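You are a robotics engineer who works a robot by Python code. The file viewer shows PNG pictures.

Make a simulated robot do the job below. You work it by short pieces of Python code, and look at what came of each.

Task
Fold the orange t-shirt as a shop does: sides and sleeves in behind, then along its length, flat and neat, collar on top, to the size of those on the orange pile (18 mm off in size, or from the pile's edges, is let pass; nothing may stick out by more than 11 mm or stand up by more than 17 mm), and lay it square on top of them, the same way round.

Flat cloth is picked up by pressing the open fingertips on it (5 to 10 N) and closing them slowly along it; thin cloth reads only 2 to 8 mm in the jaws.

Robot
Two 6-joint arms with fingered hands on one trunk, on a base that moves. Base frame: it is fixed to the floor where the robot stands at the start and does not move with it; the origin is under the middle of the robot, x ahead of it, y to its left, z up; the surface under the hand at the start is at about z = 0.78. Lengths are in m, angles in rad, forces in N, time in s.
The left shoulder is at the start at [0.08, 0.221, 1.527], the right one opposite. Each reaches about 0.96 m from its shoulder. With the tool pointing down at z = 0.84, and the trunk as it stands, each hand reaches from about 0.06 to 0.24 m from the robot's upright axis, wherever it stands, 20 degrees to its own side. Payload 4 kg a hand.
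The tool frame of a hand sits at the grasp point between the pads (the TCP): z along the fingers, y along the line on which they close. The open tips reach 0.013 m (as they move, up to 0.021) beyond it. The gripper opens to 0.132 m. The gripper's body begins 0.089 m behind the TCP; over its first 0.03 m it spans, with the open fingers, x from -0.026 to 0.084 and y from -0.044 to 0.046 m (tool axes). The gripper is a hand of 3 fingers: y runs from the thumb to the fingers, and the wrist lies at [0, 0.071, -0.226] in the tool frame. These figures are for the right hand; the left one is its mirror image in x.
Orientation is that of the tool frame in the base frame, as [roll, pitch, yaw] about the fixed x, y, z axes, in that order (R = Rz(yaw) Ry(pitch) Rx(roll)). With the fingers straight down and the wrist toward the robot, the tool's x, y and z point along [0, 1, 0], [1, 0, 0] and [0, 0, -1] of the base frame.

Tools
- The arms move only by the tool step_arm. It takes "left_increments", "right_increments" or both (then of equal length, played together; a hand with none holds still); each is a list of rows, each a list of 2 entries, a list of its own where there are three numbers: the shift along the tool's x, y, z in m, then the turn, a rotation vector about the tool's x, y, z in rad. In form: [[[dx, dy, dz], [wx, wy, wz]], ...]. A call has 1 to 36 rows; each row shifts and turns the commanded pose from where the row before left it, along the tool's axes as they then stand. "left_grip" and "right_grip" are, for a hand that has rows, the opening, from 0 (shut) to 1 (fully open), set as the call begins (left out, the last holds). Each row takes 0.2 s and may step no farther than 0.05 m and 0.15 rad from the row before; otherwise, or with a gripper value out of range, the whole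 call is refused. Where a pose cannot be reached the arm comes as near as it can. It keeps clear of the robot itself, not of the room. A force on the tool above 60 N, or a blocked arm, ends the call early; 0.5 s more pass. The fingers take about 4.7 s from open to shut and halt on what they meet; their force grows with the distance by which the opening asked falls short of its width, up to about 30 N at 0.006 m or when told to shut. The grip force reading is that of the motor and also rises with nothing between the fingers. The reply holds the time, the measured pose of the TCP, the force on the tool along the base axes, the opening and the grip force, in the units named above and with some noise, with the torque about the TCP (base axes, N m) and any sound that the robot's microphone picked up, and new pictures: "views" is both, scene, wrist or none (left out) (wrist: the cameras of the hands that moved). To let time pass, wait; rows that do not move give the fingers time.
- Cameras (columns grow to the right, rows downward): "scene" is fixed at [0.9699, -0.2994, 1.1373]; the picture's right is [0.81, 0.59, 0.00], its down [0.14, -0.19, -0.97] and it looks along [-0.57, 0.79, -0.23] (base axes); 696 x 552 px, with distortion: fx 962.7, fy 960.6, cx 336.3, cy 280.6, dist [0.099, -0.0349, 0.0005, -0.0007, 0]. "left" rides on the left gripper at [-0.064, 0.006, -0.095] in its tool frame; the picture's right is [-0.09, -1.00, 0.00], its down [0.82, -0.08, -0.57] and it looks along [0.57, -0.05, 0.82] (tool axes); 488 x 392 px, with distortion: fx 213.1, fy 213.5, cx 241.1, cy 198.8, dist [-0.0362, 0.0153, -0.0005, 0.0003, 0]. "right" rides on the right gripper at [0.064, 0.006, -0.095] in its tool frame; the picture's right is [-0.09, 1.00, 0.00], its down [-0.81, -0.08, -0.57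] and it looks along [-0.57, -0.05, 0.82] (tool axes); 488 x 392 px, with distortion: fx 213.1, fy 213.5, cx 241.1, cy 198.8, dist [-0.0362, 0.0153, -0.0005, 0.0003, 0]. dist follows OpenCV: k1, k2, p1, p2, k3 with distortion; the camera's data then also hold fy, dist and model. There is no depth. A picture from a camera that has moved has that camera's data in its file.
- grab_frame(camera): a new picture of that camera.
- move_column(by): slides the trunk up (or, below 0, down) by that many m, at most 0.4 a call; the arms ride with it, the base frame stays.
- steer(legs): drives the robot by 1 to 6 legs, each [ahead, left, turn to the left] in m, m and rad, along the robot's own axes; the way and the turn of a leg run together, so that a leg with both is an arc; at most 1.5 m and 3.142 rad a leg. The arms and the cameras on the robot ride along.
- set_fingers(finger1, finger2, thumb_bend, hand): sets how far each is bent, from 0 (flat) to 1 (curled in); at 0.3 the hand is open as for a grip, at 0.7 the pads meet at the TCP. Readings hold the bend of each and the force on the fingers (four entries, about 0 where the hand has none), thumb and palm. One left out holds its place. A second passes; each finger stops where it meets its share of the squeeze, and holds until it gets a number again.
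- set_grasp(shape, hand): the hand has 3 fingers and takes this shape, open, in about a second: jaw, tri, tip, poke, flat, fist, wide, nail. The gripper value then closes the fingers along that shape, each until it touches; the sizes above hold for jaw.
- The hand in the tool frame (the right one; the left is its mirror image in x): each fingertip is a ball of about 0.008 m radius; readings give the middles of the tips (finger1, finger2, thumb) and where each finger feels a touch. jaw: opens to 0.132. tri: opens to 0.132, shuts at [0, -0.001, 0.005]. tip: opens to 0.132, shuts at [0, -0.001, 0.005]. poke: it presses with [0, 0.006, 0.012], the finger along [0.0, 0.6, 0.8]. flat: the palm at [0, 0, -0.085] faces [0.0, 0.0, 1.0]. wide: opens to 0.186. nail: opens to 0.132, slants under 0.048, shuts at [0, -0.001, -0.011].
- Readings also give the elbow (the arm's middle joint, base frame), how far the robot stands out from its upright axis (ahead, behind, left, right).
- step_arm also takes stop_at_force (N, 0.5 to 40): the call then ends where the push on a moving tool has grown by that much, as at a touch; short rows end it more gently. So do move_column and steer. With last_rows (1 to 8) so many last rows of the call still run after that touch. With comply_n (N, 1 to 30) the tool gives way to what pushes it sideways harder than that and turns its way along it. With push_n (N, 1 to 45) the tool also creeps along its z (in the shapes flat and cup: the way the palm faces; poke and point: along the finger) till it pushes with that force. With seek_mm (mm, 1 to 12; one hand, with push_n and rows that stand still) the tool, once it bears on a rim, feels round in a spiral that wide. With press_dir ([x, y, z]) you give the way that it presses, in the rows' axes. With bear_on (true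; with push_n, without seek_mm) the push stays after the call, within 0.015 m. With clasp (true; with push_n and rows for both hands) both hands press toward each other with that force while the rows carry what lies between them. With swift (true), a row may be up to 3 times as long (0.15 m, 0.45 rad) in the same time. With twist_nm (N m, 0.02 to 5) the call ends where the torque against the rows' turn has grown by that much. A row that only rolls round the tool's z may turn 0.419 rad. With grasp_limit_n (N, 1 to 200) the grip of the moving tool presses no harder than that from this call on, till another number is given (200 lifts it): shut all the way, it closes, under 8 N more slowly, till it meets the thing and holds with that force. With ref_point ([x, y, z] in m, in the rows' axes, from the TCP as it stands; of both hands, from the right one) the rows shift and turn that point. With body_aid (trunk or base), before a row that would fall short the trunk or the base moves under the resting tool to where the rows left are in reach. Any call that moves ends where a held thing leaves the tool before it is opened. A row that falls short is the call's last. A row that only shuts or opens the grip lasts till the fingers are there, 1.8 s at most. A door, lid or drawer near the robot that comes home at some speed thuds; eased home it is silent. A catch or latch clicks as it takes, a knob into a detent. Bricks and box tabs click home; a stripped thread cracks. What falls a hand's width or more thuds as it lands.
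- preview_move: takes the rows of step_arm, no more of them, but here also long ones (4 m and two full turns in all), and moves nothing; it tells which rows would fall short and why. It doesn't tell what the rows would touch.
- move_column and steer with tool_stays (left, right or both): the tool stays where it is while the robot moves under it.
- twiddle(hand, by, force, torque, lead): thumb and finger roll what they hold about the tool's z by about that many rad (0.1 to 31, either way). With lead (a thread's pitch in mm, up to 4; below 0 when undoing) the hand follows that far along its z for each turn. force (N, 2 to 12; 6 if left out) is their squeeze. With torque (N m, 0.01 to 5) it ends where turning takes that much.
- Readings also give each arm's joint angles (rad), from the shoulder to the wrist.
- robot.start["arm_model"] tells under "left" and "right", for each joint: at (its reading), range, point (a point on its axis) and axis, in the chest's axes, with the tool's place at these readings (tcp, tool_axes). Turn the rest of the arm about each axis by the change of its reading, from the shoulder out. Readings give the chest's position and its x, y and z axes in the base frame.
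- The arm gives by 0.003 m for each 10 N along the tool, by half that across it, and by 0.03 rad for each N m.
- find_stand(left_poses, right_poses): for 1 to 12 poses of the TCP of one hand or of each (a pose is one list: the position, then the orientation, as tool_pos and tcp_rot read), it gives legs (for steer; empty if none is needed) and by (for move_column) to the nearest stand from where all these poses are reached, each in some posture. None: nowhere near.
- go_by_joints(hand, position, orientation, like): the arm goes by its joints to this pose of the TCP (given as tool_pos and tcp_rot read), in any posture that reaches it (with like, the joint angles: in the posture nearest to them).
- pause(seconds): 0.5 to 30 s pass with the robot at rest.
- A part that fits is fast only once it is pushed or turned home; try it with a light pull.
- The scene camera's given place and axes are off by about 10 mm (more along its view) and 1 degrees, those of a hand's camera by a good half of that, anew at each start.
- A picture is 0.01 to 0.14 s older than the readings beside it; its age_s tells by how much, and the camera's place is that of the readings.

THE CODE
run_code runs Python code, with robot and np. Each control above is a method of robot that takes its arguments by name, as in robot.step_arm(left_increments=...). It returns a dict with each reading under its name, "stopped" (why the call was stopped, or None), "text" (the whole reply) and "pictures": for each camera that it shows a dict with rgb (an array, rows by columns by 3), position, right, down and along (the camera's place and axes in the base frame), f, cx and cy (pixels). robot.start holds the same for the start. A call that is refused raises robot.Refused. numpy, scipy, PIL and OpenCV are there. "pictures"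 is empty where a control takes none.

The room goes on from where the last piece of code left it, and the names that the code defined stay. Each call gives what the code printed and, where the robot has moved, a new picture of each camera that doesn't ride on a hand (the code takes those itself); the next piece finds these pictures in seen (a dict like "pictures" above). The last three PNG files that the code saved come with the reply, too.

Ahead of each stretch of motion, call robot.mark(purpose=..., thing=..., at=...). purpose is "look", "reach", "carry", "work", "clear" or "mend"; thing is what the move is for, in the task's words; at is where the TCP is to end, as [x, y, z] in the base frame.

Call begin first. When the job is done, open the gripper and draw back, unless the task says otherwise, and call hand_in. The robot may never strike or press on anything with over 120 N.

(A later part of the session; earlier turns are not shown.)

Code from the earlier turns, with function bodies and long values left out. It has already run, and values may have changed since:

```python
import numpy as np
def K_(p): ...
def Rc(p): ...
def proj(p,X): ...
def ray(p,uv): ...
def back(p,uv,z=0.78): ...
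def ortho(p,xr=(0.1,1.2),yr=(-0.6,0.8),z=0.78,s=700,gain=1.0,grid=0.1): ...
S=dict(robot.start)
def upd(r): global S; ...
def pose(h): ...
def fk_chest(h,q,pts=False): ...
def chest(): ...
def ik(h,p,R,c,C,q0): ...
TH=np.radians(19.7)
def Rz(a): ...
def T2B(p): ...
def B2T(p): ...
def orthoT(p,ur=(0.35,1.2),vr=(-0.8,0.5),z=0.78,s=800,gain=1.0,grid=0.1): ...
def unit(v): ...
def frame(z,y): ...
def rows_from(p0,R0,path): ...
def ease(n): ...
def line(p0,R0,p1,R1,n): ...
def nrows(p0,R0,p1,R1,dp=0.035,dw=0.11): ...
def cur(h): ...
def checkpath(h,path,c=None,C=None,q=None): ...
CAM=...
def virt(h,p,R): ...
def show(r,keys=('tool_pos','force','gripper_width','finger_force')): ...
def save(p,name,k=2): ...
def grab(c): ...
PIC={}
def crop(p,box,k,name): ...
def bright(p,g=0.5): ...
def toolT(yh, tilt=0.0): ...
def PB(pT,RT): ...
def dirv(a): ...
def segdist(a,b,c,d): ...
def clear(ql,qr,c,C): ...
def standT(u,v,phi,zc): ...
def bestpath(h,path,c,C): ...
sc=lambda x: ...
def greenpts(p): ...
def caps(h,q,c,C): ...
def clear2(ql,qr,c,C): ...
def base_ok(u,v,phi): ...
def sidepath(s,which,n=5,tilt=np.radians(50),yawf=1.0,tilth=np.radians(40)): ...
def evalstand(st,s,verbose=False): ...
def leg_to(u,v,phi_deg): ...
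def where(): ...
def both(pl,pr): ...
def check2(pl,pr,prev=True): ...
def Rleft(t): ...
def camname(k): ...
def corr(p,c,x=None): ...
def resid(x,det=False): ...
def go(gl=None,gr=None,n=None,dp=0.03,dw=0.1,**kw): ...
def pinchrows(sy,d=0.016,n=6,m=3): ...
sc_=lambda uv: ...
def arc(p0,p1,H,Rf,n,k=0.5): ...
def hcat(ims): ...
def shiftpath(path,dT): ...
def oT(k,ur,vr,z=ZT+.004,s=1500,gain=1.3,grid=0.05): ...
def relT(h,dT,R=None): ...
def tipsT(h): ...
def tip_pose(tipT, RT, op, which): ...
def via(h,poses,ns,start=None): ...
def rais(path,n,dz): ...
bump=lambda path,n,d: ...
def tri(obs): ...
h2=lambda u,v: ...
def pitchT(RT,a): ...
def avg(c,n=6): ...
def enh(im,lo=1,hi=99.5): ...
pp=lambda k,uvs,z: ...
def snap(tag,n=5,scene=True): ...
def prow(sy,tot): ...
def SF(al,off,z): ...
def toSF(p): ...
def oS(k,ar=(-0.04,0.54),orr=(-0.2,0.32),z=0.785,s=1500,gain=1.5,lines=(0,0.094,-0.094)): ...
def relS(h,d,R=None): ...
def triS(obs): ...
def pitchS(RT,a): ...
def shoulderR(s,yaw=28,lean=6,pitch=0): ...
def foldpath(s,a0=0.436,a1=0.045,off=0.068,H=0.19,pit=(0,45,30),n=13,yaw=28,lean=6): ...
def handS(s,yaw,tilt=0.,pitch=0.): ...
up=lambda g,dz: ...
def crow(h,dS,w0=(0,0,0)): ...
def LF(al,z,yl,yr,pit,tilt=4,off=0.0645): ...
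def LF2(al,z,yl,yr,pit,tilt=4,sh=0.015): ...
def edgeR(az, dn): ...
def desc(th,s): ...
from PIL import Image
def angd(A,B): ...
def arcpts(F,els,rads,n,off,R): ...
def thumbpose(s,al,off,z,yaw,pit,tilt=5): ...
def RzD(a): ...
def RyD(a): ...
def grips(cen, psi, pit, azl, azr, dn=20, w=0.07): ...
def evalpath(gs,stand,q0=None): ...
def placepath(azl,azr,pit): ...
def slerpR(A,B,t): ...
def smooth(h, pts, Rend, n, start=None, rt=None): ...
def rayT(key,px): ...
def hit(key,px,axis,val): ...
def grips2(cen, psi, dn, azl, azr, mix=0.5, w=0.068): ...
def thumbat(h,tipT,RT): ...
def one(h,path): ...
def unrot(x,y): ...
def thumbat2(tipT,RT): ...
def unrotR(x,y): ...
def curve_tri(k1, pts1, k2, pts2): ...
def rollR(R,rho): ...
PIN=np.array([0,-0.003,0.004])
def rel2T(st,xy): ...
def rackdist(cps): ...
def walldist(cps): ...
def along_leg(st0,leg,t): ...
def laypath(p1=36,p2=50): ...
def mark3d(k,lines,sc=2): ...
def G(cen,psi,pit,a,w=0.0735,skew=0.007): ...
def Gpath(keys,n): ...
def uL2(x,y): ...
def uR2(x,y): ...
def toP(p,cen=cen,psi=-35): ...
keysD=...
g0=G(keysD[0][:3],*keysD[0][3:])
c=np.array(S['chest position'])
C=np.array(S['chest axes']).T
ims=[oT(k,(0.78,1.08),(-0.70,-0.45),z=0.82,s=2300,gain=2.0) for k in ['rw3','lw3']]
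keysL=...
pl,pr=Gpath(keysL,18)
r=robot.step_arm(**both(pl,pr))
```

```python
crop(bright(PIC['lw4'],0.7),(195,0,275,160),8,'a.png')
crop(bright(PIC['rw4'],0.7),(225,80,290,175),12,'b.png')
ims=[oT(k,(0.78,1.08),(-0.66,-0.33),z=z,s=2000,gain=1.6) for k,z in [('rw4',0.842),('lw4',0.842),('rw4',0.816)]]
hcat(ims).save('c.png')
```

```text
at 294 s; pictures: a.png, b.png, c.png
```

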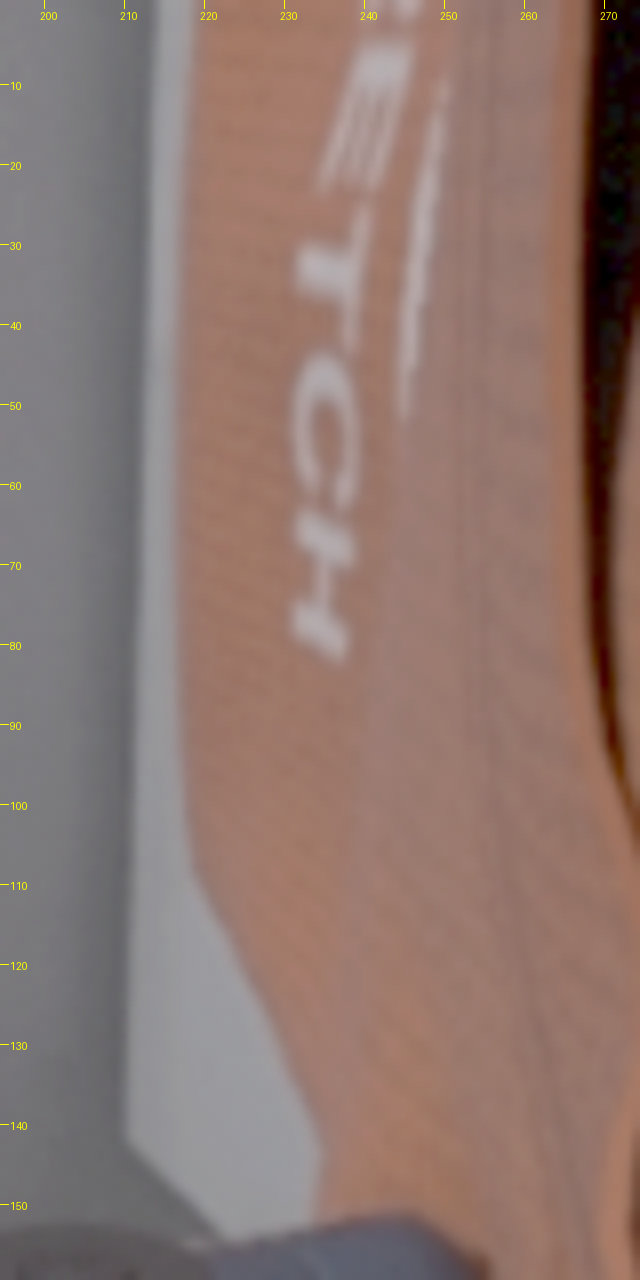

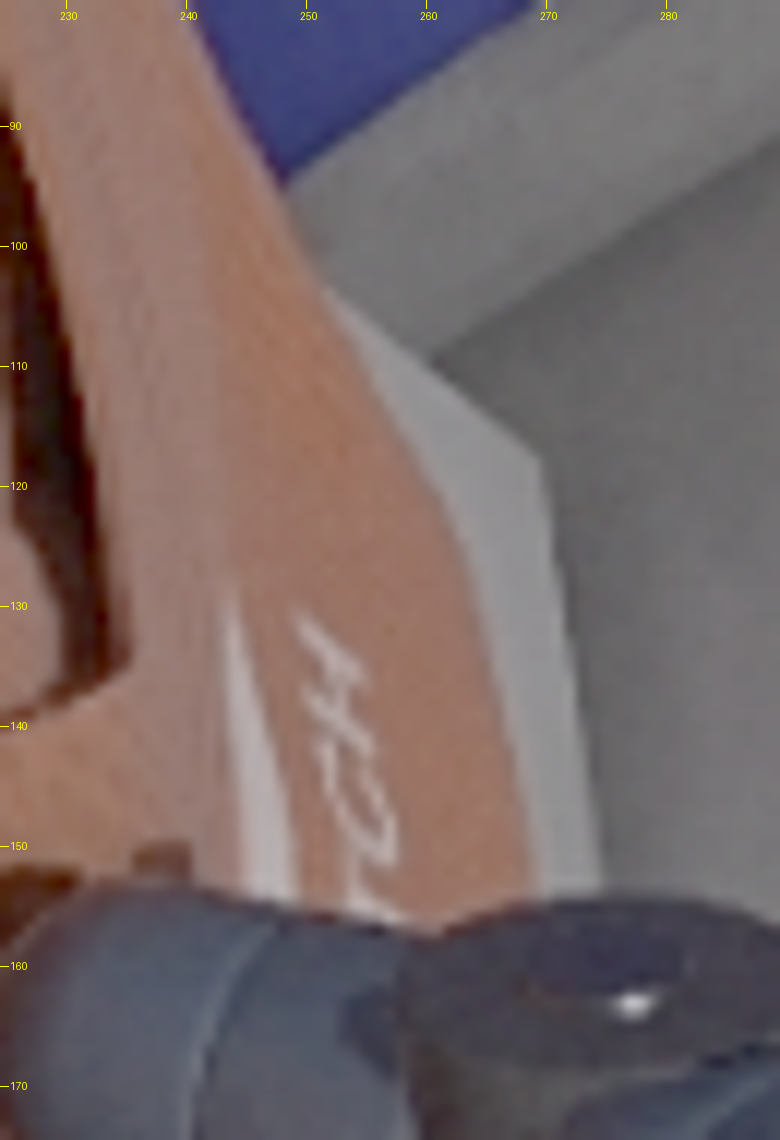

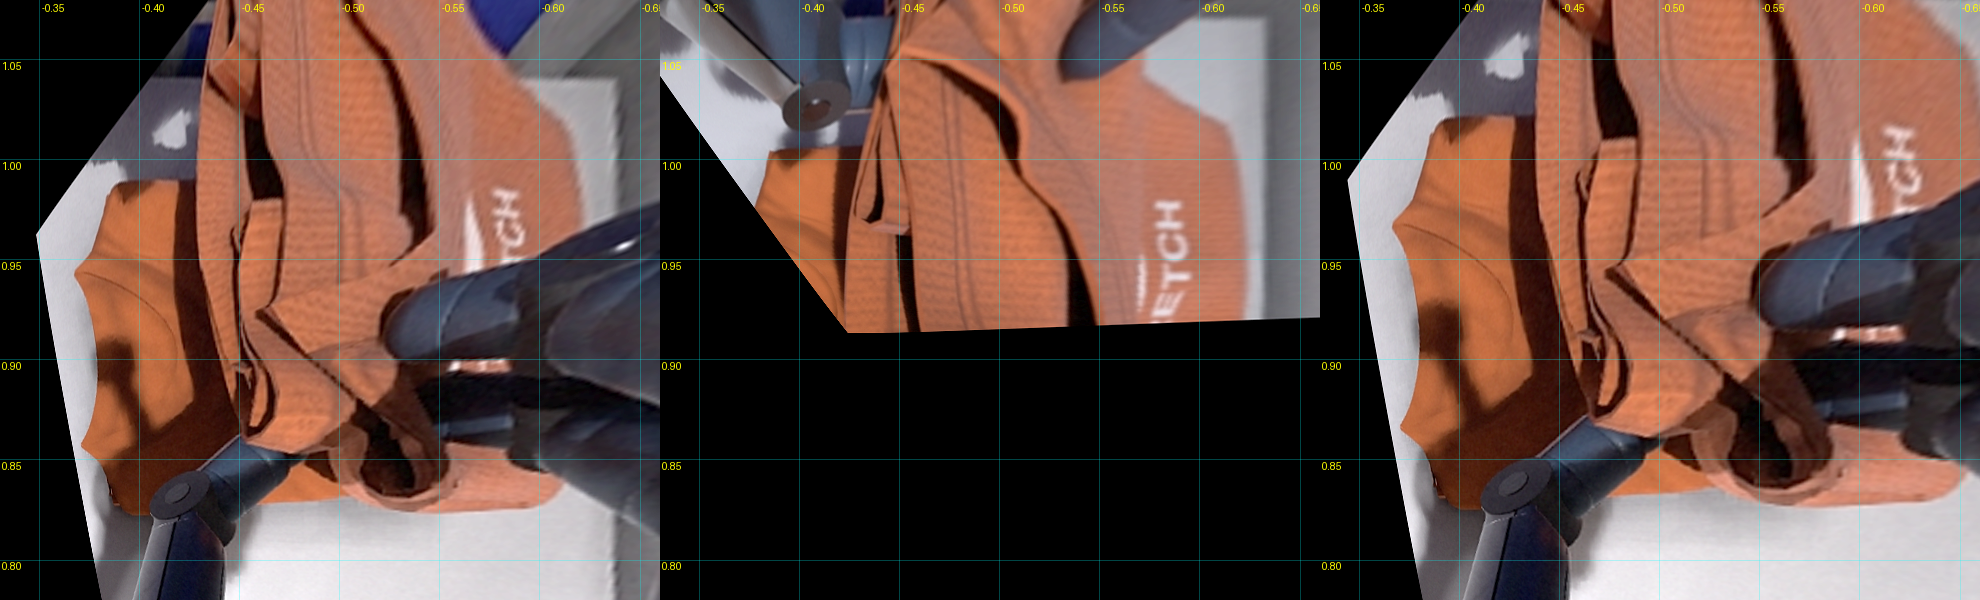

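```python
keysM=[(0.925,-0.457,0.907,-87,40,33,0.073,0.007),
       (0.927,-0.440,0.889,-84.5,43,25,0.073,0.007),
       (0.9265,-0.429,0.862,-84,46,15,0.073,0.007),
       (0.926,-0.427,0.846,-84,48,10,0.073,0.007)]
pl,pr=Gpath(keysM,10)
check2(pl,pr,prev=False)
robot.mark(purpose="carry", thing="orange t-shirt: onto the orange pile", at=[float(x) for x in pl[-1][0]])
r=robot.step_arm(**both(pl,pr)); upd(r); show(r)
snap('w5',n=6,scene=False)
hcat([Image.fromarray(bright(PIC['lw5'],0.7)['rgb']).resize((488*2,392*2),Image.BICUBIC).rotate(-90,expand=True),Image.fromarray(bright(PIC['rw5'],0.7)['rgb']).resize((488*2,392*2),Image.BICUBIC).rotate(90,expand=True)]).save('a.png')
ims=[oT(k,(0.78,1.08),(-0.66,-0.33),z=z,s=2000,gain=1.6) for k,z in [('rw5',0.842),('lw5',0.842),('rw5',0.816)]]
hcat(ims).save('c.png')
```

```text
err 0.0 0.0 margin 0.66 1.0 clear [0.06 0.06 0.06 0.06 0.06 0.06 0.06 0.06 0.06 0.06]
end q [ 0.12  0.6   0.85  0.04 -1.3  -0.64] [-0.46  0.37  1.04  0.52 -0.94  0.23]
t 296.2 stopped None
  left T [0.9989, -0.4259, 0.8492] {'force': [-0.2, -1.0, 0.1], 'gripper_width': 0.0081, 'finger_force': 0.0}
  right T [0.8497, -0.4281, 0.8508] {'force': [0.0, 0.4, 0.0], 'gripper_width': 0.0075, 'finger_force': 0.1}
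at 297 s; pictures: scene, b.png, a.png, c.png
```

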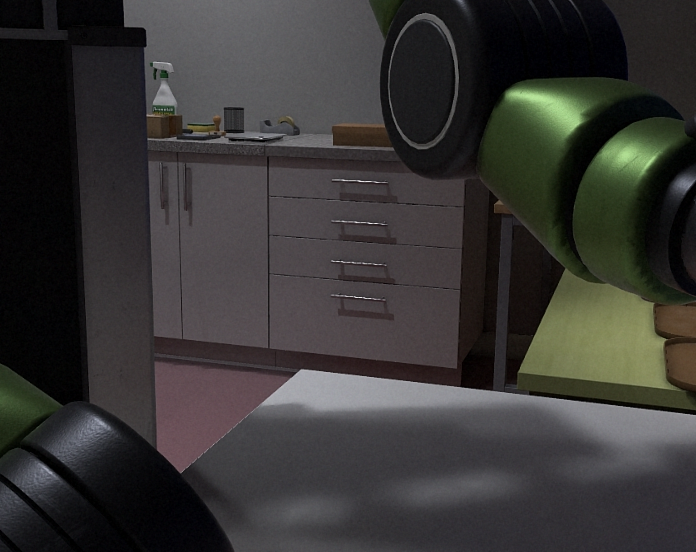

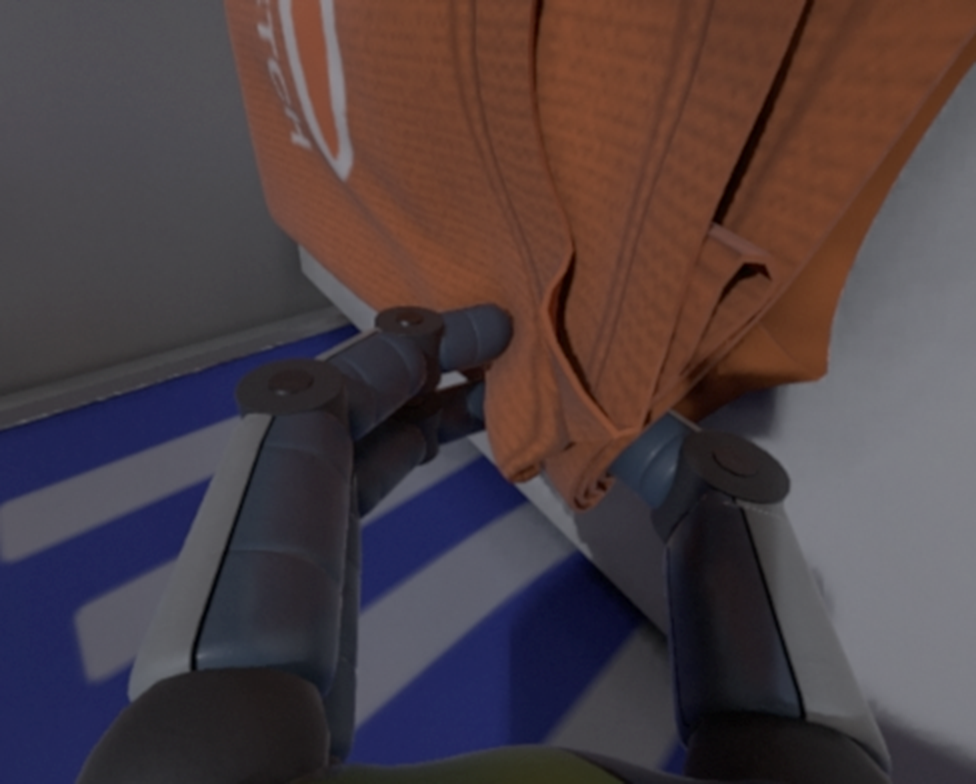

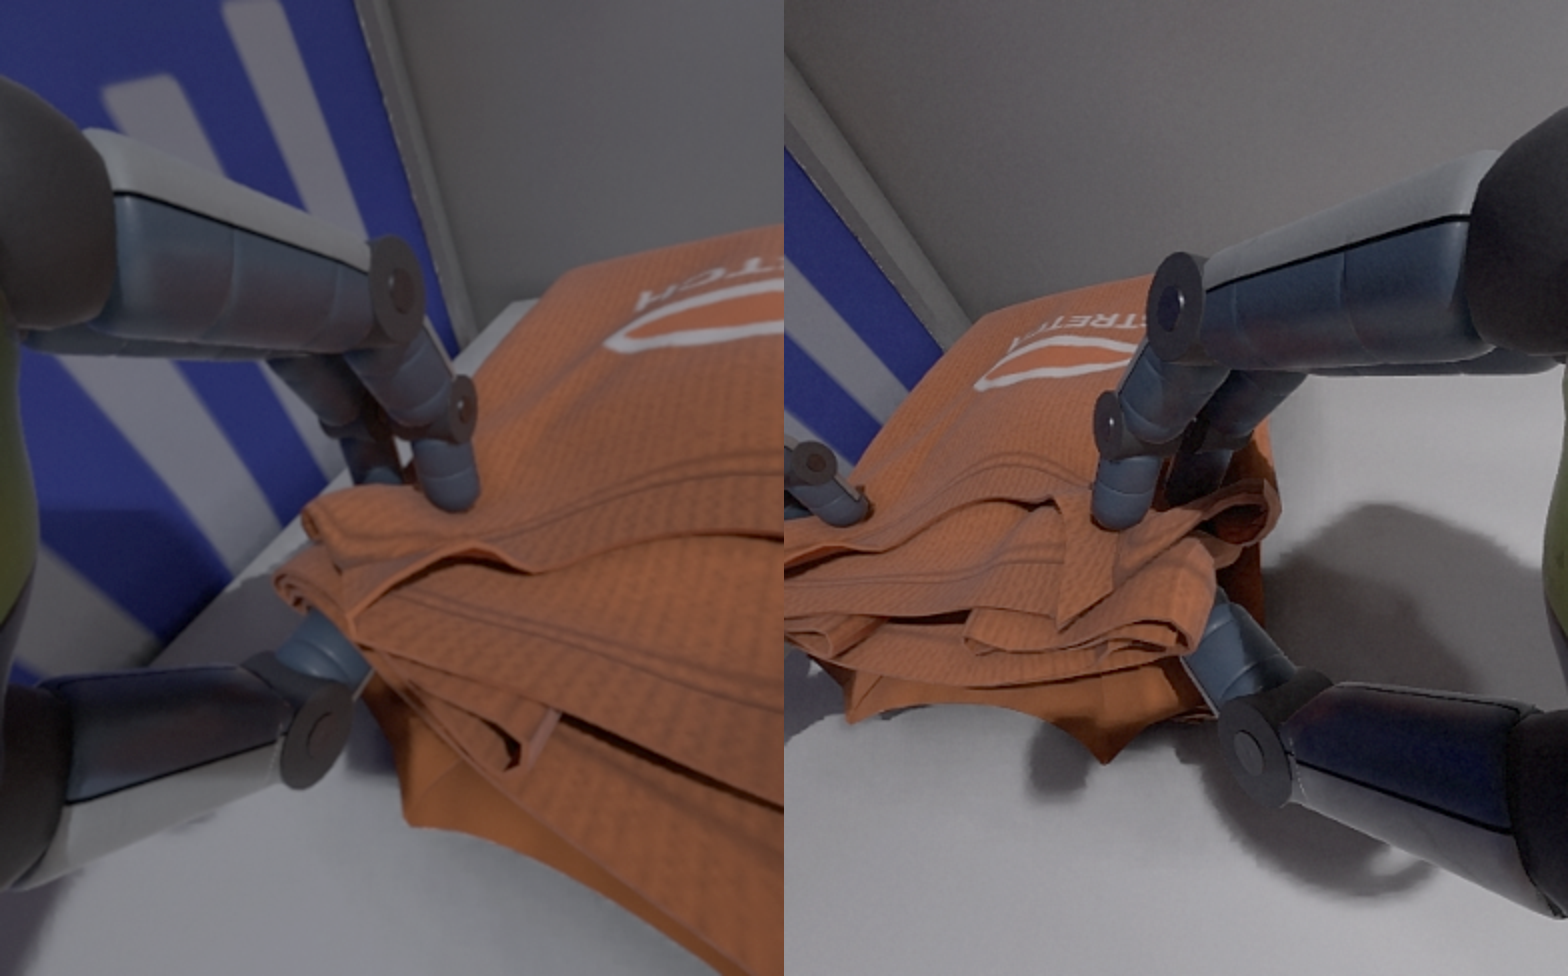

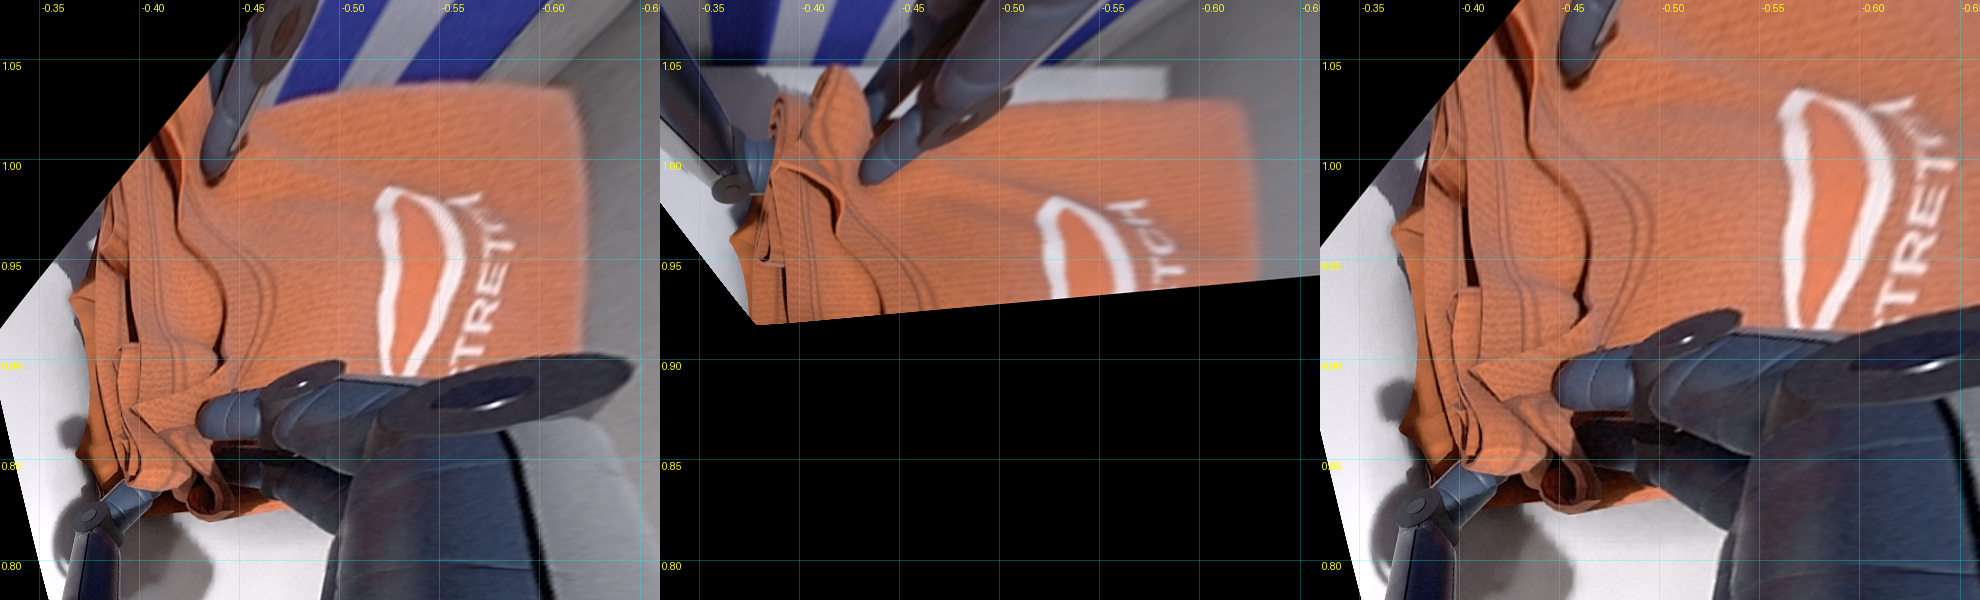

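```python
for n,a,b in (('H bottom',(642,291),(228,339)),('logo left',(605,346),(191,385)),('fold left corner',(568,271),(204,312)),('flap edge hem',(519,768),(47,654))):
    print(n,tri([('lw5',uL2(*a)),('rw5',uR2(*b))]))
print('w4 H bottom',tri([('lw4',(231,79)),('rw4',(254.5,134.5))]))
print('pile neck pts',hit('rw5',uR2(320,763),2,0.816),hit('rw5',uR2(64,722),2,0.816),hit('lw5',uL2(412,826),2,0.816), tri([('lw5',uL2(412,826)),('rw5',uR2(64,722))]))
print(np.round(tipsT('left'),4),np.round(tipsT('right'),4))
```

```text
H bottom (array([ 0.9776, -0.562 ,  0.8461]), [0.0001, 0.0001])
logo left (array([ 0.9788, -0.5188,  0.8452]), [0.0006, 0.0006])
fold left corner (array([ 1.0274, -0.6134,  0.8439]), [0.0007, 0.0007])
flap edge hem (array([ 0.9473, -0.3801,  0.8471]), [0.0002, 0.0002])
w4 H bottom (array([ 0.9766, -0.5792,  0.8487]), [0.0003, 0.0003])
pile neck pts [ 0.865 -0.37   0.816] [ 0.965 -0.366  0.816] [ 0.971 -0.364  0.816] (array([ 0.9735, -0.3653,  0.8096]), [0.0011, 0.0011])
[[ 0.9868 -0.432   0.8509]
 [ 1.0112 -0.429   0.8525]
 [ 0.9988 -0.4213  0.8354]] [[ 0.8579 -0.4253  0.8608]
 [ 0.8444 -0.4399  0.848 ]
 [ 0.8531 -0.42    0.8385]]
at 297 s; pictures: none, as the robot has not moved
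```

```python
gl,gr=G((0.9255,-0.420,0.8405),-84,50,10,w=0.0725)
gr=(gr[0]+np.array([0,0,-0.003]),gr[1])
robot.mark(purpose="carry", thing="orange t-shirt: onto the orange pile", at=[float(x) for x in gl[0]])
r=robot.step_arm(**both(line(*cur('left'),*gl,3),line(*cur('right'),*gr,3))); upd(r); show(r)
print(np.round(tipsT('left'),4),np.round(tipsT('right'),4))
robot.mark(purpose="clear", thing="orange t-shirt", at=[float(x) for x in gl[0]])
r=robot.set_fingers(finger1=0.4,finger2=0.4,hand='left'); upd(r)
r=robot.set_fingers(finger1=0.4,finger2=0.4,hand='right'); upd(r); show(r)
print(np.round(tipsT('left'),4),np.round(tipsT('right'),4))
snap('w6',n=6,scene=False)
hcat([Image.fromarray(bright(PIC['lw6'],0.7)['rgb']).resize((488*2,392*2),Image.BICUBIC).rotate(-90,expand=True),Image.fromarray(bright(PIC['rw6'],0.7)['rgb']).resize((488*2,392*2),Image.BICUBIC).rotate(90,expand=True)]).save('a.png')
ims=[oT(k,(0.78,1.08),(-0.66,-0.33),z=z,s=2000,gain=1.6) for k,z in [('rw6',0.844),('lw6',0.844)]]
hcat(ims).save('b.png')
```

```text
t 298.2 stopped None
  left T [0.998, -0.4186, 0.8444] {'force': [0.1, -2.0, -0.2], 'gripper_width': 0.0081, 'finger_force': 0.1}
  right T [0.8496, -0.4217, 0.8433] {'force': [0.6, 0.4, 1.9], 'gripper_width': 0.0073, 'finger_force': 0.4}
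[[ 0.986  -0.4248  0.8459]
 [ 1.0103 -0.4216  0.8476]
 [ 0.9978 -0.4135  0.8307]] [[ 0.8578 -0.4191  0.8533]
 [ 0.8442 -0.4341  0.8407]
 [ 0.8537 -0.4133  0.8306]]
t 301.1 stopped None
  left T [0.9981, -0.4181, 0.8442] {'force': [0.1, -1.4, -0.4], 'gripper_width': 0.0526, 'finger_force': 0.1}
  right T [0.8491, -0.4215, 0.8426] {'force': [0.4, 0.6, 0.3], 'gripper_width': 0.049, 'finger_force': 0.0}
[[ 0.9907 -0.4629  0.8817]
 [ 1.0153 -0.459   0.8814]
 [ 0.9985 -0.4137  0.8348]] [[ 0.863  -0.4569  0.8829]
 [ 0.8488 -0.4704  0.871 ]
 [ 0.8531 -0.4169  0.8347]]
at 302 s; pictures: scene, a.png, b.png
```

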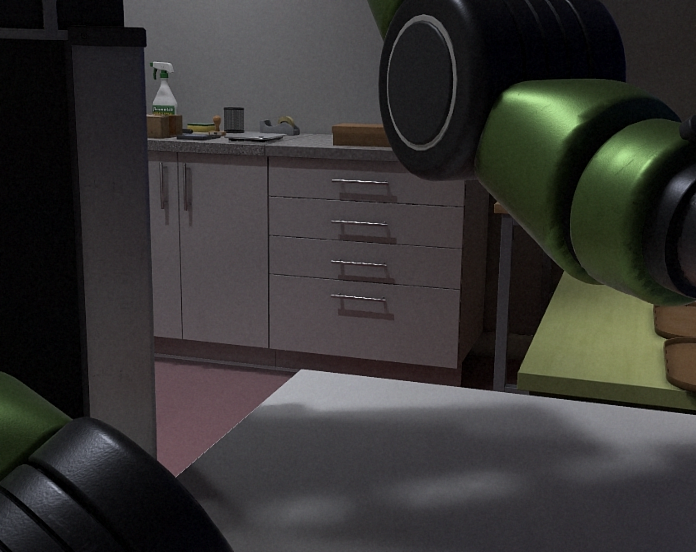

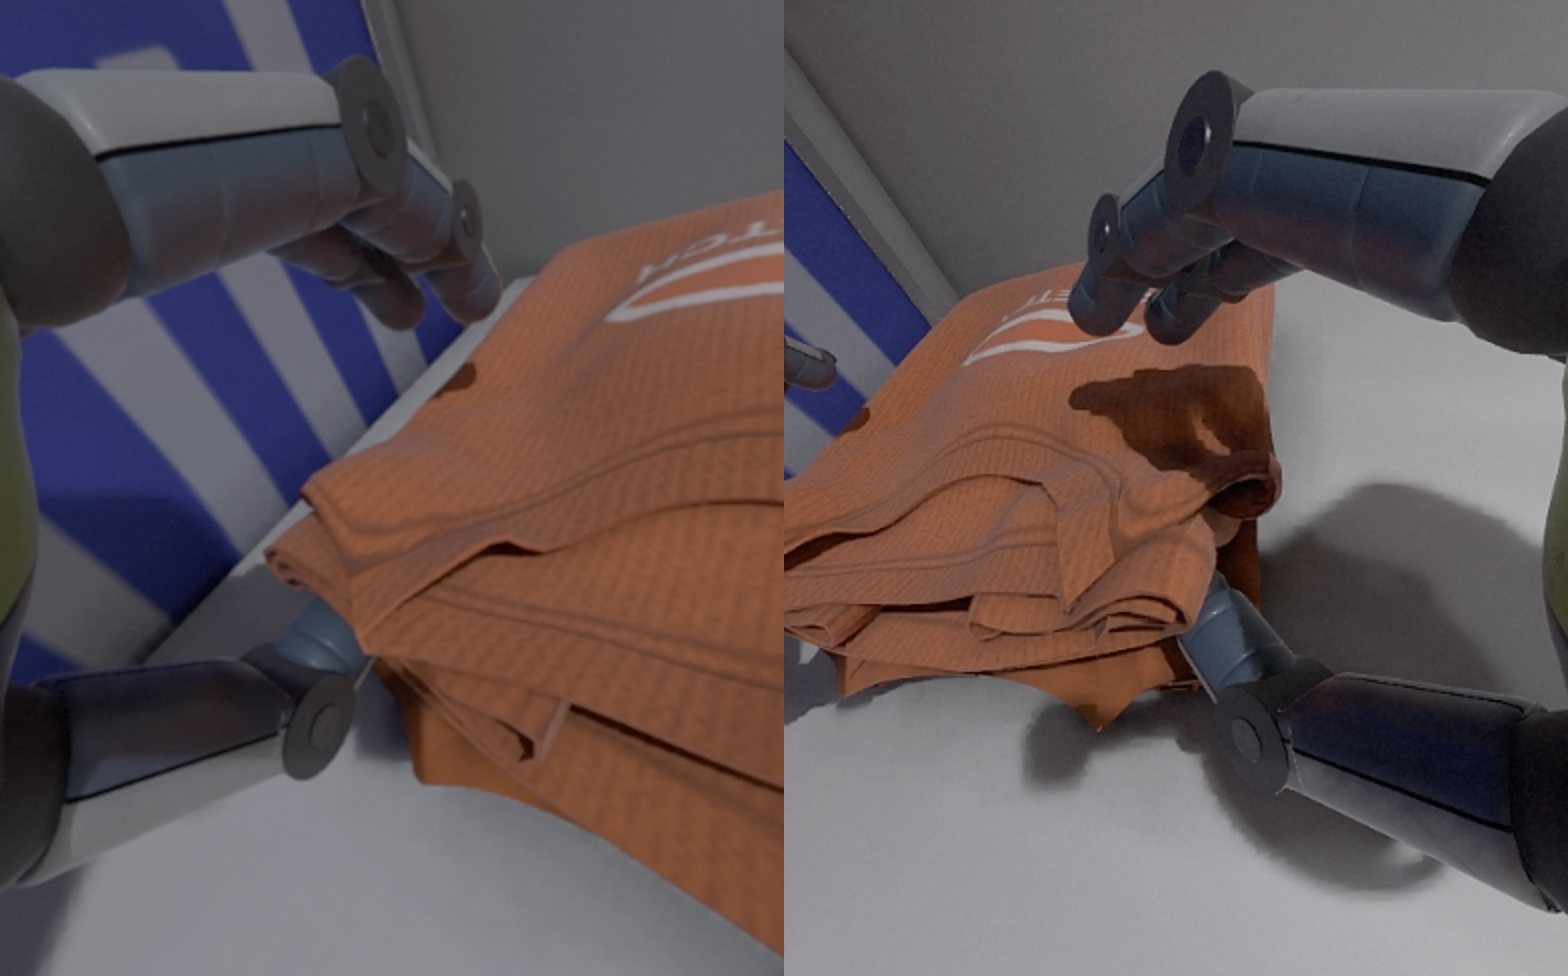

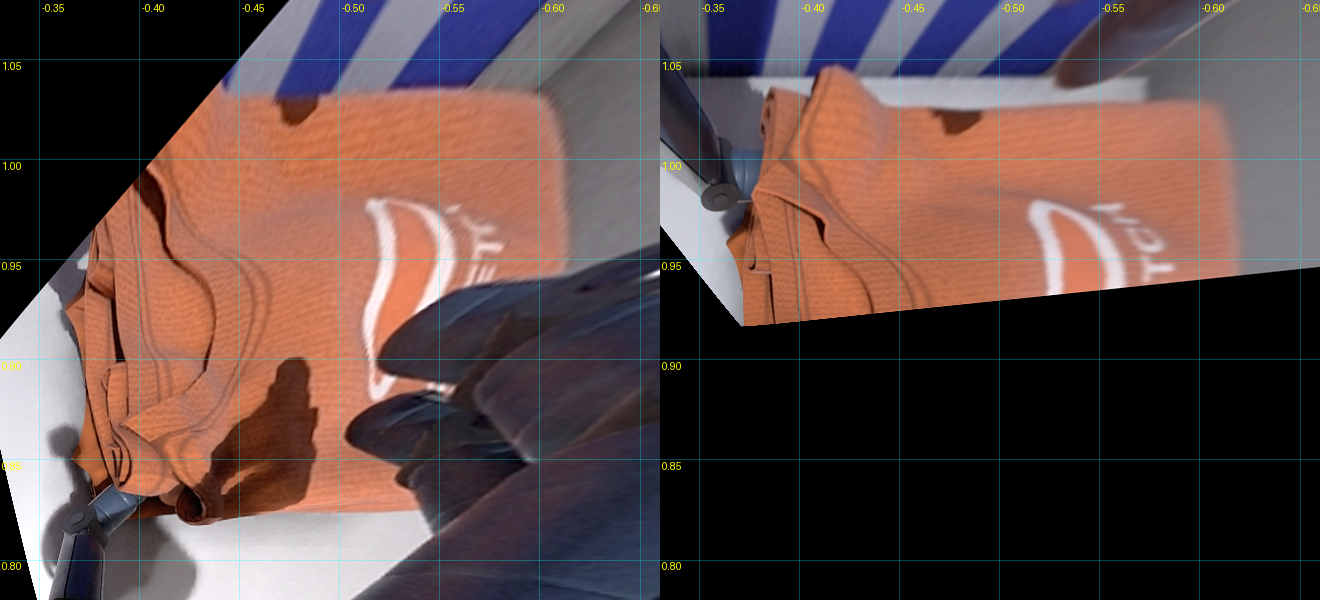

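```python
def shiftT(g,d): return (g[0]+T2B(np.array(d,float))-T2B(np.zeros(3)),g[1])
gl0,gr0=cur('left'),cur('right')
wl=[shiftT(gl0,(-0.001,0.02,-0.004)),shiftT(gl0,(-0.003,0.055,-0.004)),shiftT(gl0,(-0.004,0.085,-0.002))]
wr=[shiftT(gr0,(-0.001,0.02,-0.003)),shiftT(gr0,(-0.003,0.055,-0.003)),shiftT(gr0,(-0.004,0.085,-0.001))]
robot.mark(purpose="clear", thing="orange t-shirt", at=[float(x) for x in wl[-1][0]])
pl,pr=via('left',wl,[3,4,3]),via('right',wr,[3,4,3])
check2(pl,pr,prev=False)
r=robot.step_arm(**both(pl,pr)); upd(r); show(r)
snap('w7',n=6,scene=False)
hcat([Image.fromarray(bright(PIC['lw7'],0.7)['rgb']).resize((488*2,392*2),Image.BICUBIC).rotate(-90,expand=True),Image.fromarray(bright(PIC['rw7'],0.7)['rgb']).resize((488*2,392*2),Image.BICUBIC).rotate(90,expand=True)]).save('a.png')
ims=[oT(k,(0.78,1.08),(-0.66,-0.33),z=z,s=2000,gain=1.6) for k,z in [('rw7',0.838),('lw7',0.838)]]
hcat(ims).save('b.png')
```

```text
err 0.0 0.0 margin 0.55 1.0 clear [0.06 0.06 0.06 0.06 0.06 0.06 0.06 0.06 0.06 0.06]
end q [ 0.24  0.38  1.19  0.03 -1.45 -0.75] [-0.62  0.27  1.18  0.45 -0.91  0.43]
t 304.3 stopped None
  left T [0.9934, -0.3325, 0.8429] {'force': [-0.1, -1.2, -0.1], 'gripper_width': 0.0526, 'finger_force': 0.1}
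  right T [0.8452, -0.336, 0.8418] {'force': [1.4, -0.4, 0.0], 'gripper_width': 0.0521, 'finger_force': 0.0}
at 304 s; pictures: scene, a.png, b.png
```

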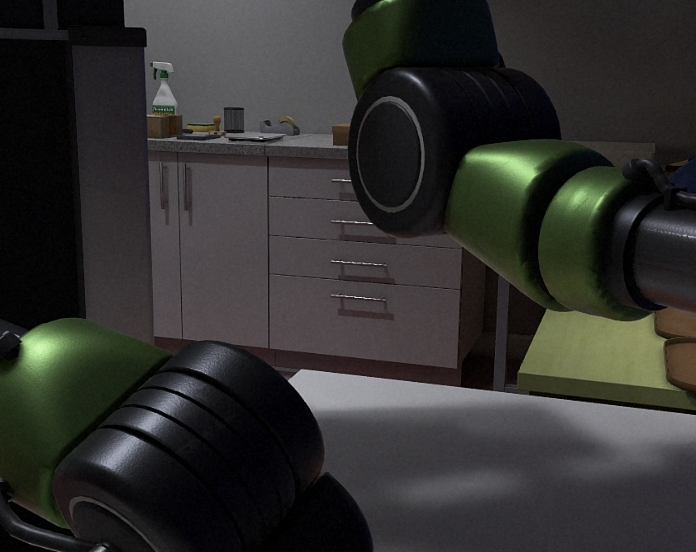

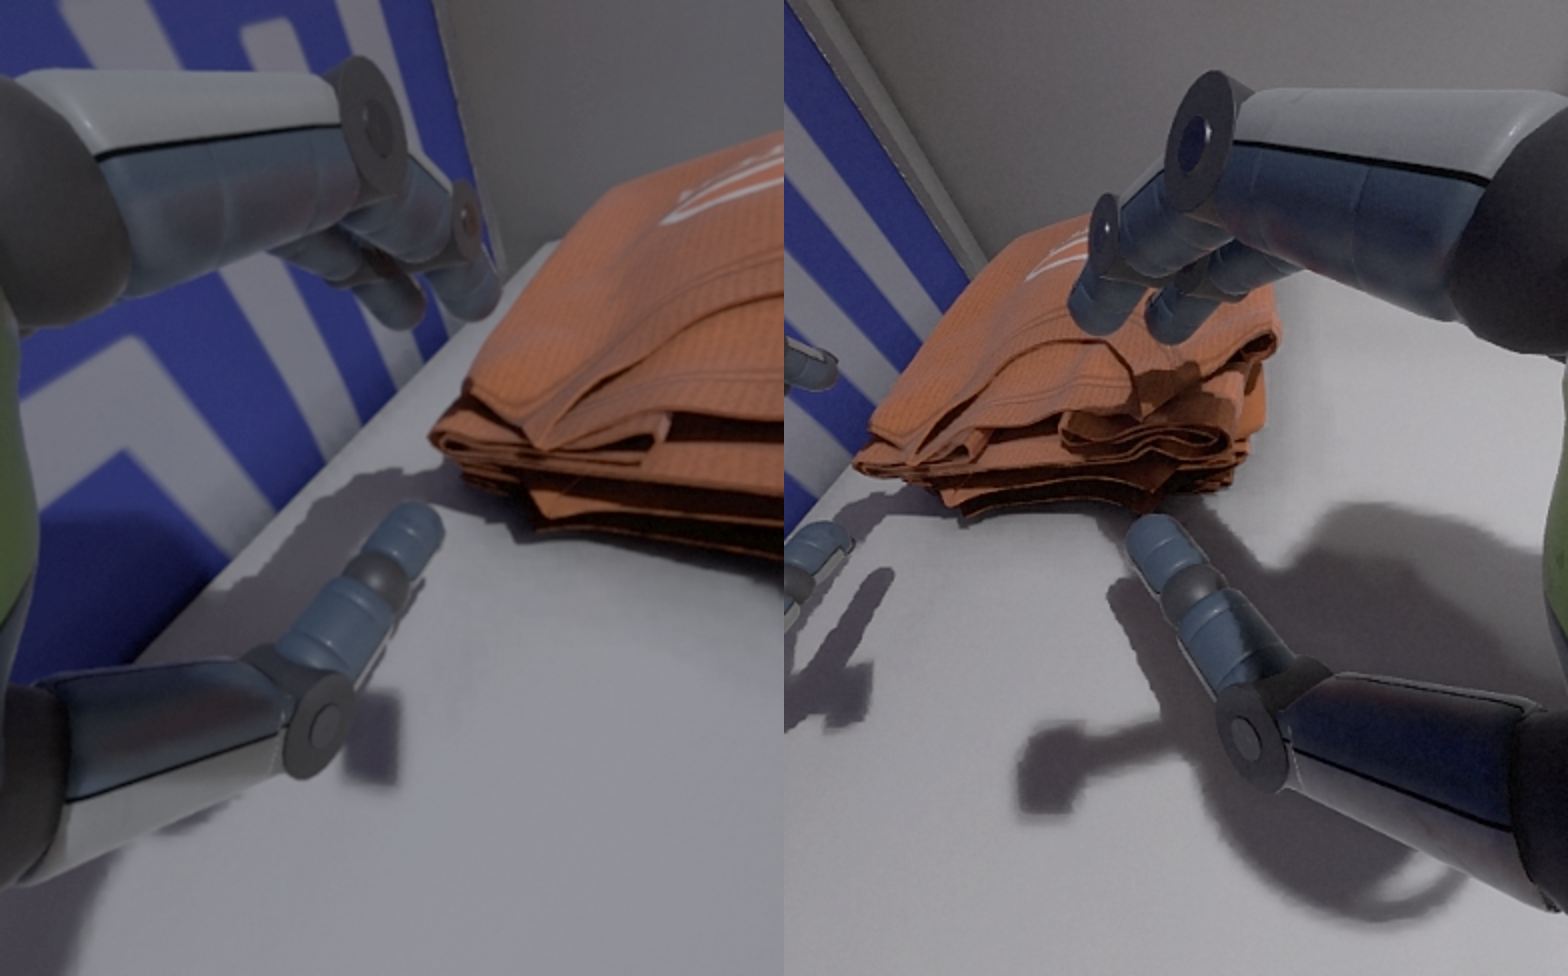

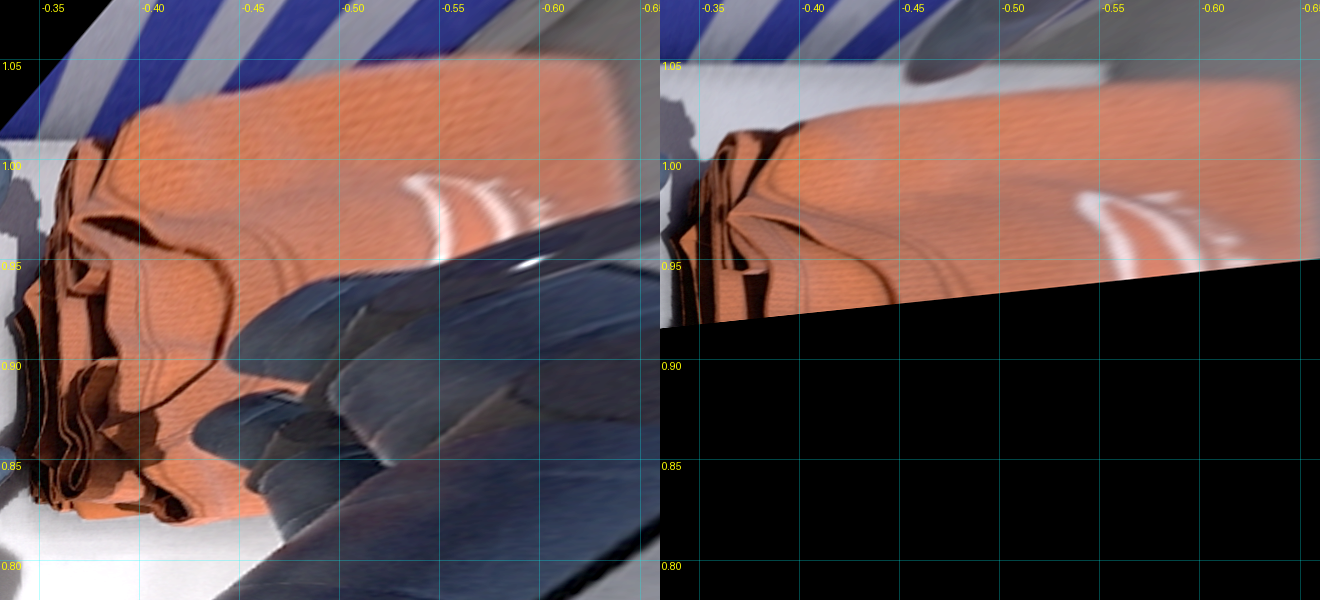

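```python
import inspect
print(S.keys())
print(where())
```

```text
dict_keys(['stopped', 'text', 't', 'left_tool_pos', 'left_tcp_rot', 'left_force', 'left_wrist_torque', 'left_gripper_width', 'left_finger_force', 'left_shape', 'left_bend', 'left_finger forces', 'left_fingertips', 'left_joint angles', 'left_elbow', 'right_tool_pos', 'right_tcp_rot', 'right_force', 'right_wrist_torque', 'right_gripper_width', 'right_finger_force', 'right_shape', 'right_bend', 'right_finger forces', 'right_fingertips', 'right_joint angles', 'right_elbow', 'trunk travel left (down, up)', 'robot x, y, heading', 'stands out', 'chest position', 'chest axes', 'pictures', 'arm_model', "right joints allow a turn about the tool's z of", "left joints allow a turn about the tool's z of", 'left_mean force', 'right_mean force', 'left_still pressing with'])
stand [0.341  0.0309] -52.36 chest [0.3146, 0.1424, 1.4219]
None
at 304 s; pictures: none, as the robot has not moved
```

```python
snap('x0',scene=False)
for h in('left','right'):
    p,R=cur(h); print(h,B2T(p).round(3),(Rz(-TH)@R).round(2)); c=corr(PIC[h[0]+'x0'],h); print(' cam',B2T(c['position']).round(3),(Rz(-TH)@np.array(c['along'])).round(2)); print(tipsT(h).round(3))
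print(S['left_joint angles'],S['right_joint angles'],S['left_elbow'],S['right_elbow'],S['trunk travel left (down, up)'])
```

```text
left [ 0.993 -0.333  0.843] [[ 0.99  0.07  0.14]
 [ 0.15 -0.69 -0.71]
 [ 0.05  0.72 -0.69]]
 cam [ 0.919 -0.276  0.918] [ 0.68 -0.46 -0.57]
[[ 0.986 -0.377  0.88 ]
 [ 1.011 -0.373  0.88 ]
 [ 0.994 -0.328  0.834]]
right [ 0.845 -0.336  0.842] [[ 0.59  0.03  0.81]
 [ 0.56 -0.73 -0.39]
 [ 0.58  0.68 -0.45]]
 cam [ 0.801 -0.271  0.932] [ 0.33 -0.59 -0.74]
[[ 0.858 -0.374  0.885]
 [ 0.843 -0.386  0.872]
 [ 0.848 -0.332  0.834]]
[0.234, 0.365, 0.0, 1.218, 0.033, -1.466, -0.744] [-0.628, 0.255, 0.0, 1.203, 0.445, -0.908, 0.443] [0.658, 0.23, 1.085] [0.39, -0.079, 1.069] [-0.675, 0.165]
at 304 s; pictures: a.png, b.png
```

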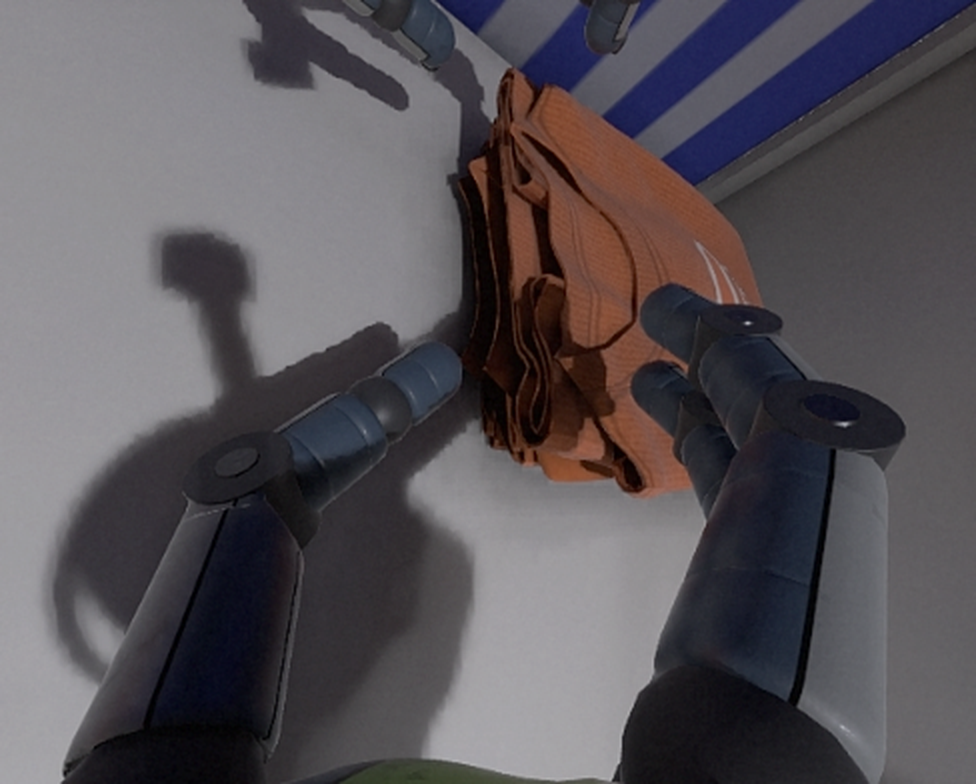

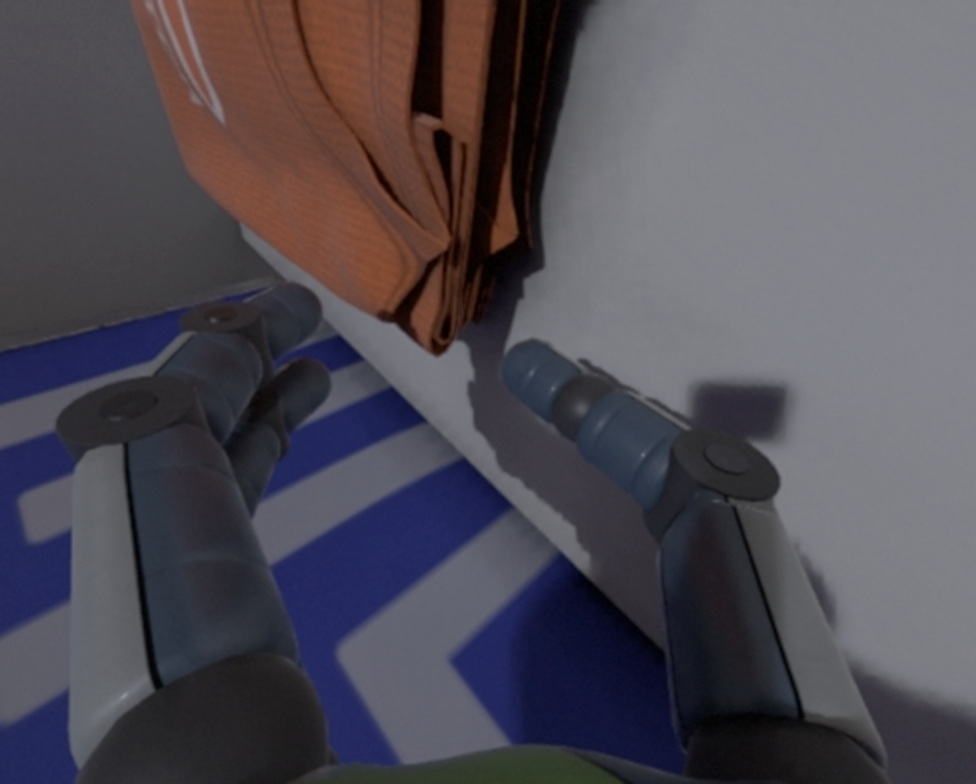

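```python
print(PIN)
pl,Rl=cur('left');pr,Rr=cur('right')
cen0=(B2T(pl+Rl@PIN)+B2T(pr+Rr@PIN))/2; print(cen0)
c,C=chest()
for cen,pit in (([0.905,-0.345,0.95],55),([0.905,-0.37,0.95],60),([0.905,-0.38,0.94],65),([0.905,-0.36,0.97],50)):
    L,R_=Gpath([list(cen0)+[-84,50,10],[cen0[0]-0.003,cen0[1]+0.002,0.885,-84,52,10],cen+[-84,pit,10]],8)
    print(cen,pit)
    ol,o_r=check2(L,R_,prev=False)
    print(' rack',np.round([rackdist(caps('right',o[0],c,C)) for o in o_r],3),'wall',np.round([walldist(caps('left',o[0],c,C)) for o in ol],3))
    for h,(p,R) in (('left',L[-1]),('right',R_[-1])):
        print('  ',h,B2T(p).round(3),B2T(p+R@np.array(CAM[h]['pos'])).round(3))
```

```text
[ 0.    -0.003  0.004]
[ 0.92104792 -0.33429368  0.83797452]
[0.905, -0.345, 0.95] 55
err 0.0 0.0 margin 0.16 0.73 clear [0.06 0.06 0.06 0.06 0.06 0.06 0.06 0.06]
end q [ 0.18  0.43  1.47 -0.03 -1.84 -0.7 ] [-0.56  0.23  1.58  0.47 -1.28  0.57]
 rack [0.091 0.091 0.09  0.09  0.088 0.086 0.084 0.082] wall [0.128 0.129 0.13  0.132 0.134 0.137 0.141 0.143]
   left [ 0.978 -0.344  0.954] [ 0.903 -0.296  1.026]
   right [ 0.828 -0.347  0.955] [ 0.79  -0.287  1.045]
[0.905, -0.37, 0.95] 60
err 0.0 0.0 margin 0.13 0.67 clear [0.06 0.06 0.06 0.06 0.06 0.06 0.06 0.06]
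end q [ 0.12  0.52  1.34 -0.09 -1.88 -0.66] [-0.49  0.27  1.52  0.57 -1.34  0.54]
 rack [0.091 0.091 0.09  0.088 0.084 0.078 0.072 0.066] wall [0.128 0.129 0.13  0.132 0.134 0.137 0.14  0.142]
   left [ 0.979 -0.369  0.954] [ 0.903 -0.328  1.03 ]
   right [ 0.828 -0.372  0.955] [ 0.791 -0.32   1.05 ]
[0.905, -0.38, 0.94] 65
err 0.0 0.0 margin 0.12 0.65 clear [0.06 0.06 0.06 0.06 0.06 0.06 0.06 0.06]
end q [ 0.08  0.59  1.21 -0.15 -1.89 -0.64] [-0.45  0.3   1.46  0.66 -1.36  0.52]
 rack [0.092 0.091 0.09  0.088 0.082 0.073 0.064 0.057] wall [0.128 0.129 0.13  0.132 0.134 0.137 0.139 0.141]
   left [ 0.979 -0.38   0.944] [ 0.904 -0.346  1.024]
   right [ 0.828 -0.382  0.945] [ 0.792 -0.339  1.044]
[0.905, -0.36, 0.97] 50
err 0.0 0.0 margin 0.19 0.71 clear [0.06 0.06 0.06 0.06 0.06 0.06 0.06 0.06]
end q [ 0.18  0.42  1.51  0.03 -1.81 -0.68] [-0.56  0.23  1.62  0.4  -1.3   0.55]
 rack [0.091 0.09  0.09  0.089 0.088 0.085 0.083 0.081] wall [0.128 0.129 0.131 0.133 0.135 0.139 0.142 0.144]
   left [ 0.978 -0.358  0.974] [ 0.902 -0.305  1.04 ]
   right [ 0.828 -0.362  0.975] [ 0.789 -0.294  1.059]
at 304 s; pictures: none, as the robot has not moved
```

```python
L,R_=Gpath([list(cen0)+[-84,50,10],[cen0[0]-0.003,cen0[1]+0.003,0.89,-84,52,10],[0.905,-0.355,0.955,-84,56,10]],8)
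robot.mark(purpose='clear',thing='orange t-shirt',at=[float(x) for x in R_[-1][0]])
r=robot.step_arm(**both(L,R_),left_grip=1.0,right_grip=1.0); upd(r); show(r)
snap('x1',n=8,scene=False)
```

```text
t 306.4 stopped None
  left T [0.9781, -0.3543, 0.9583] {'force': [0.6, -0.7, -0.5], 'gripper_width': 0.1858, 'finger_force': 0.1}
  right T [0.8276, -0.357, 0.9593] {'force': [0.6, 0.3, -0.3], 'gripper_width': 0.1303, 'finger_force': 0.1}
at 306 s; pictures: scene, a.png, b.png
```

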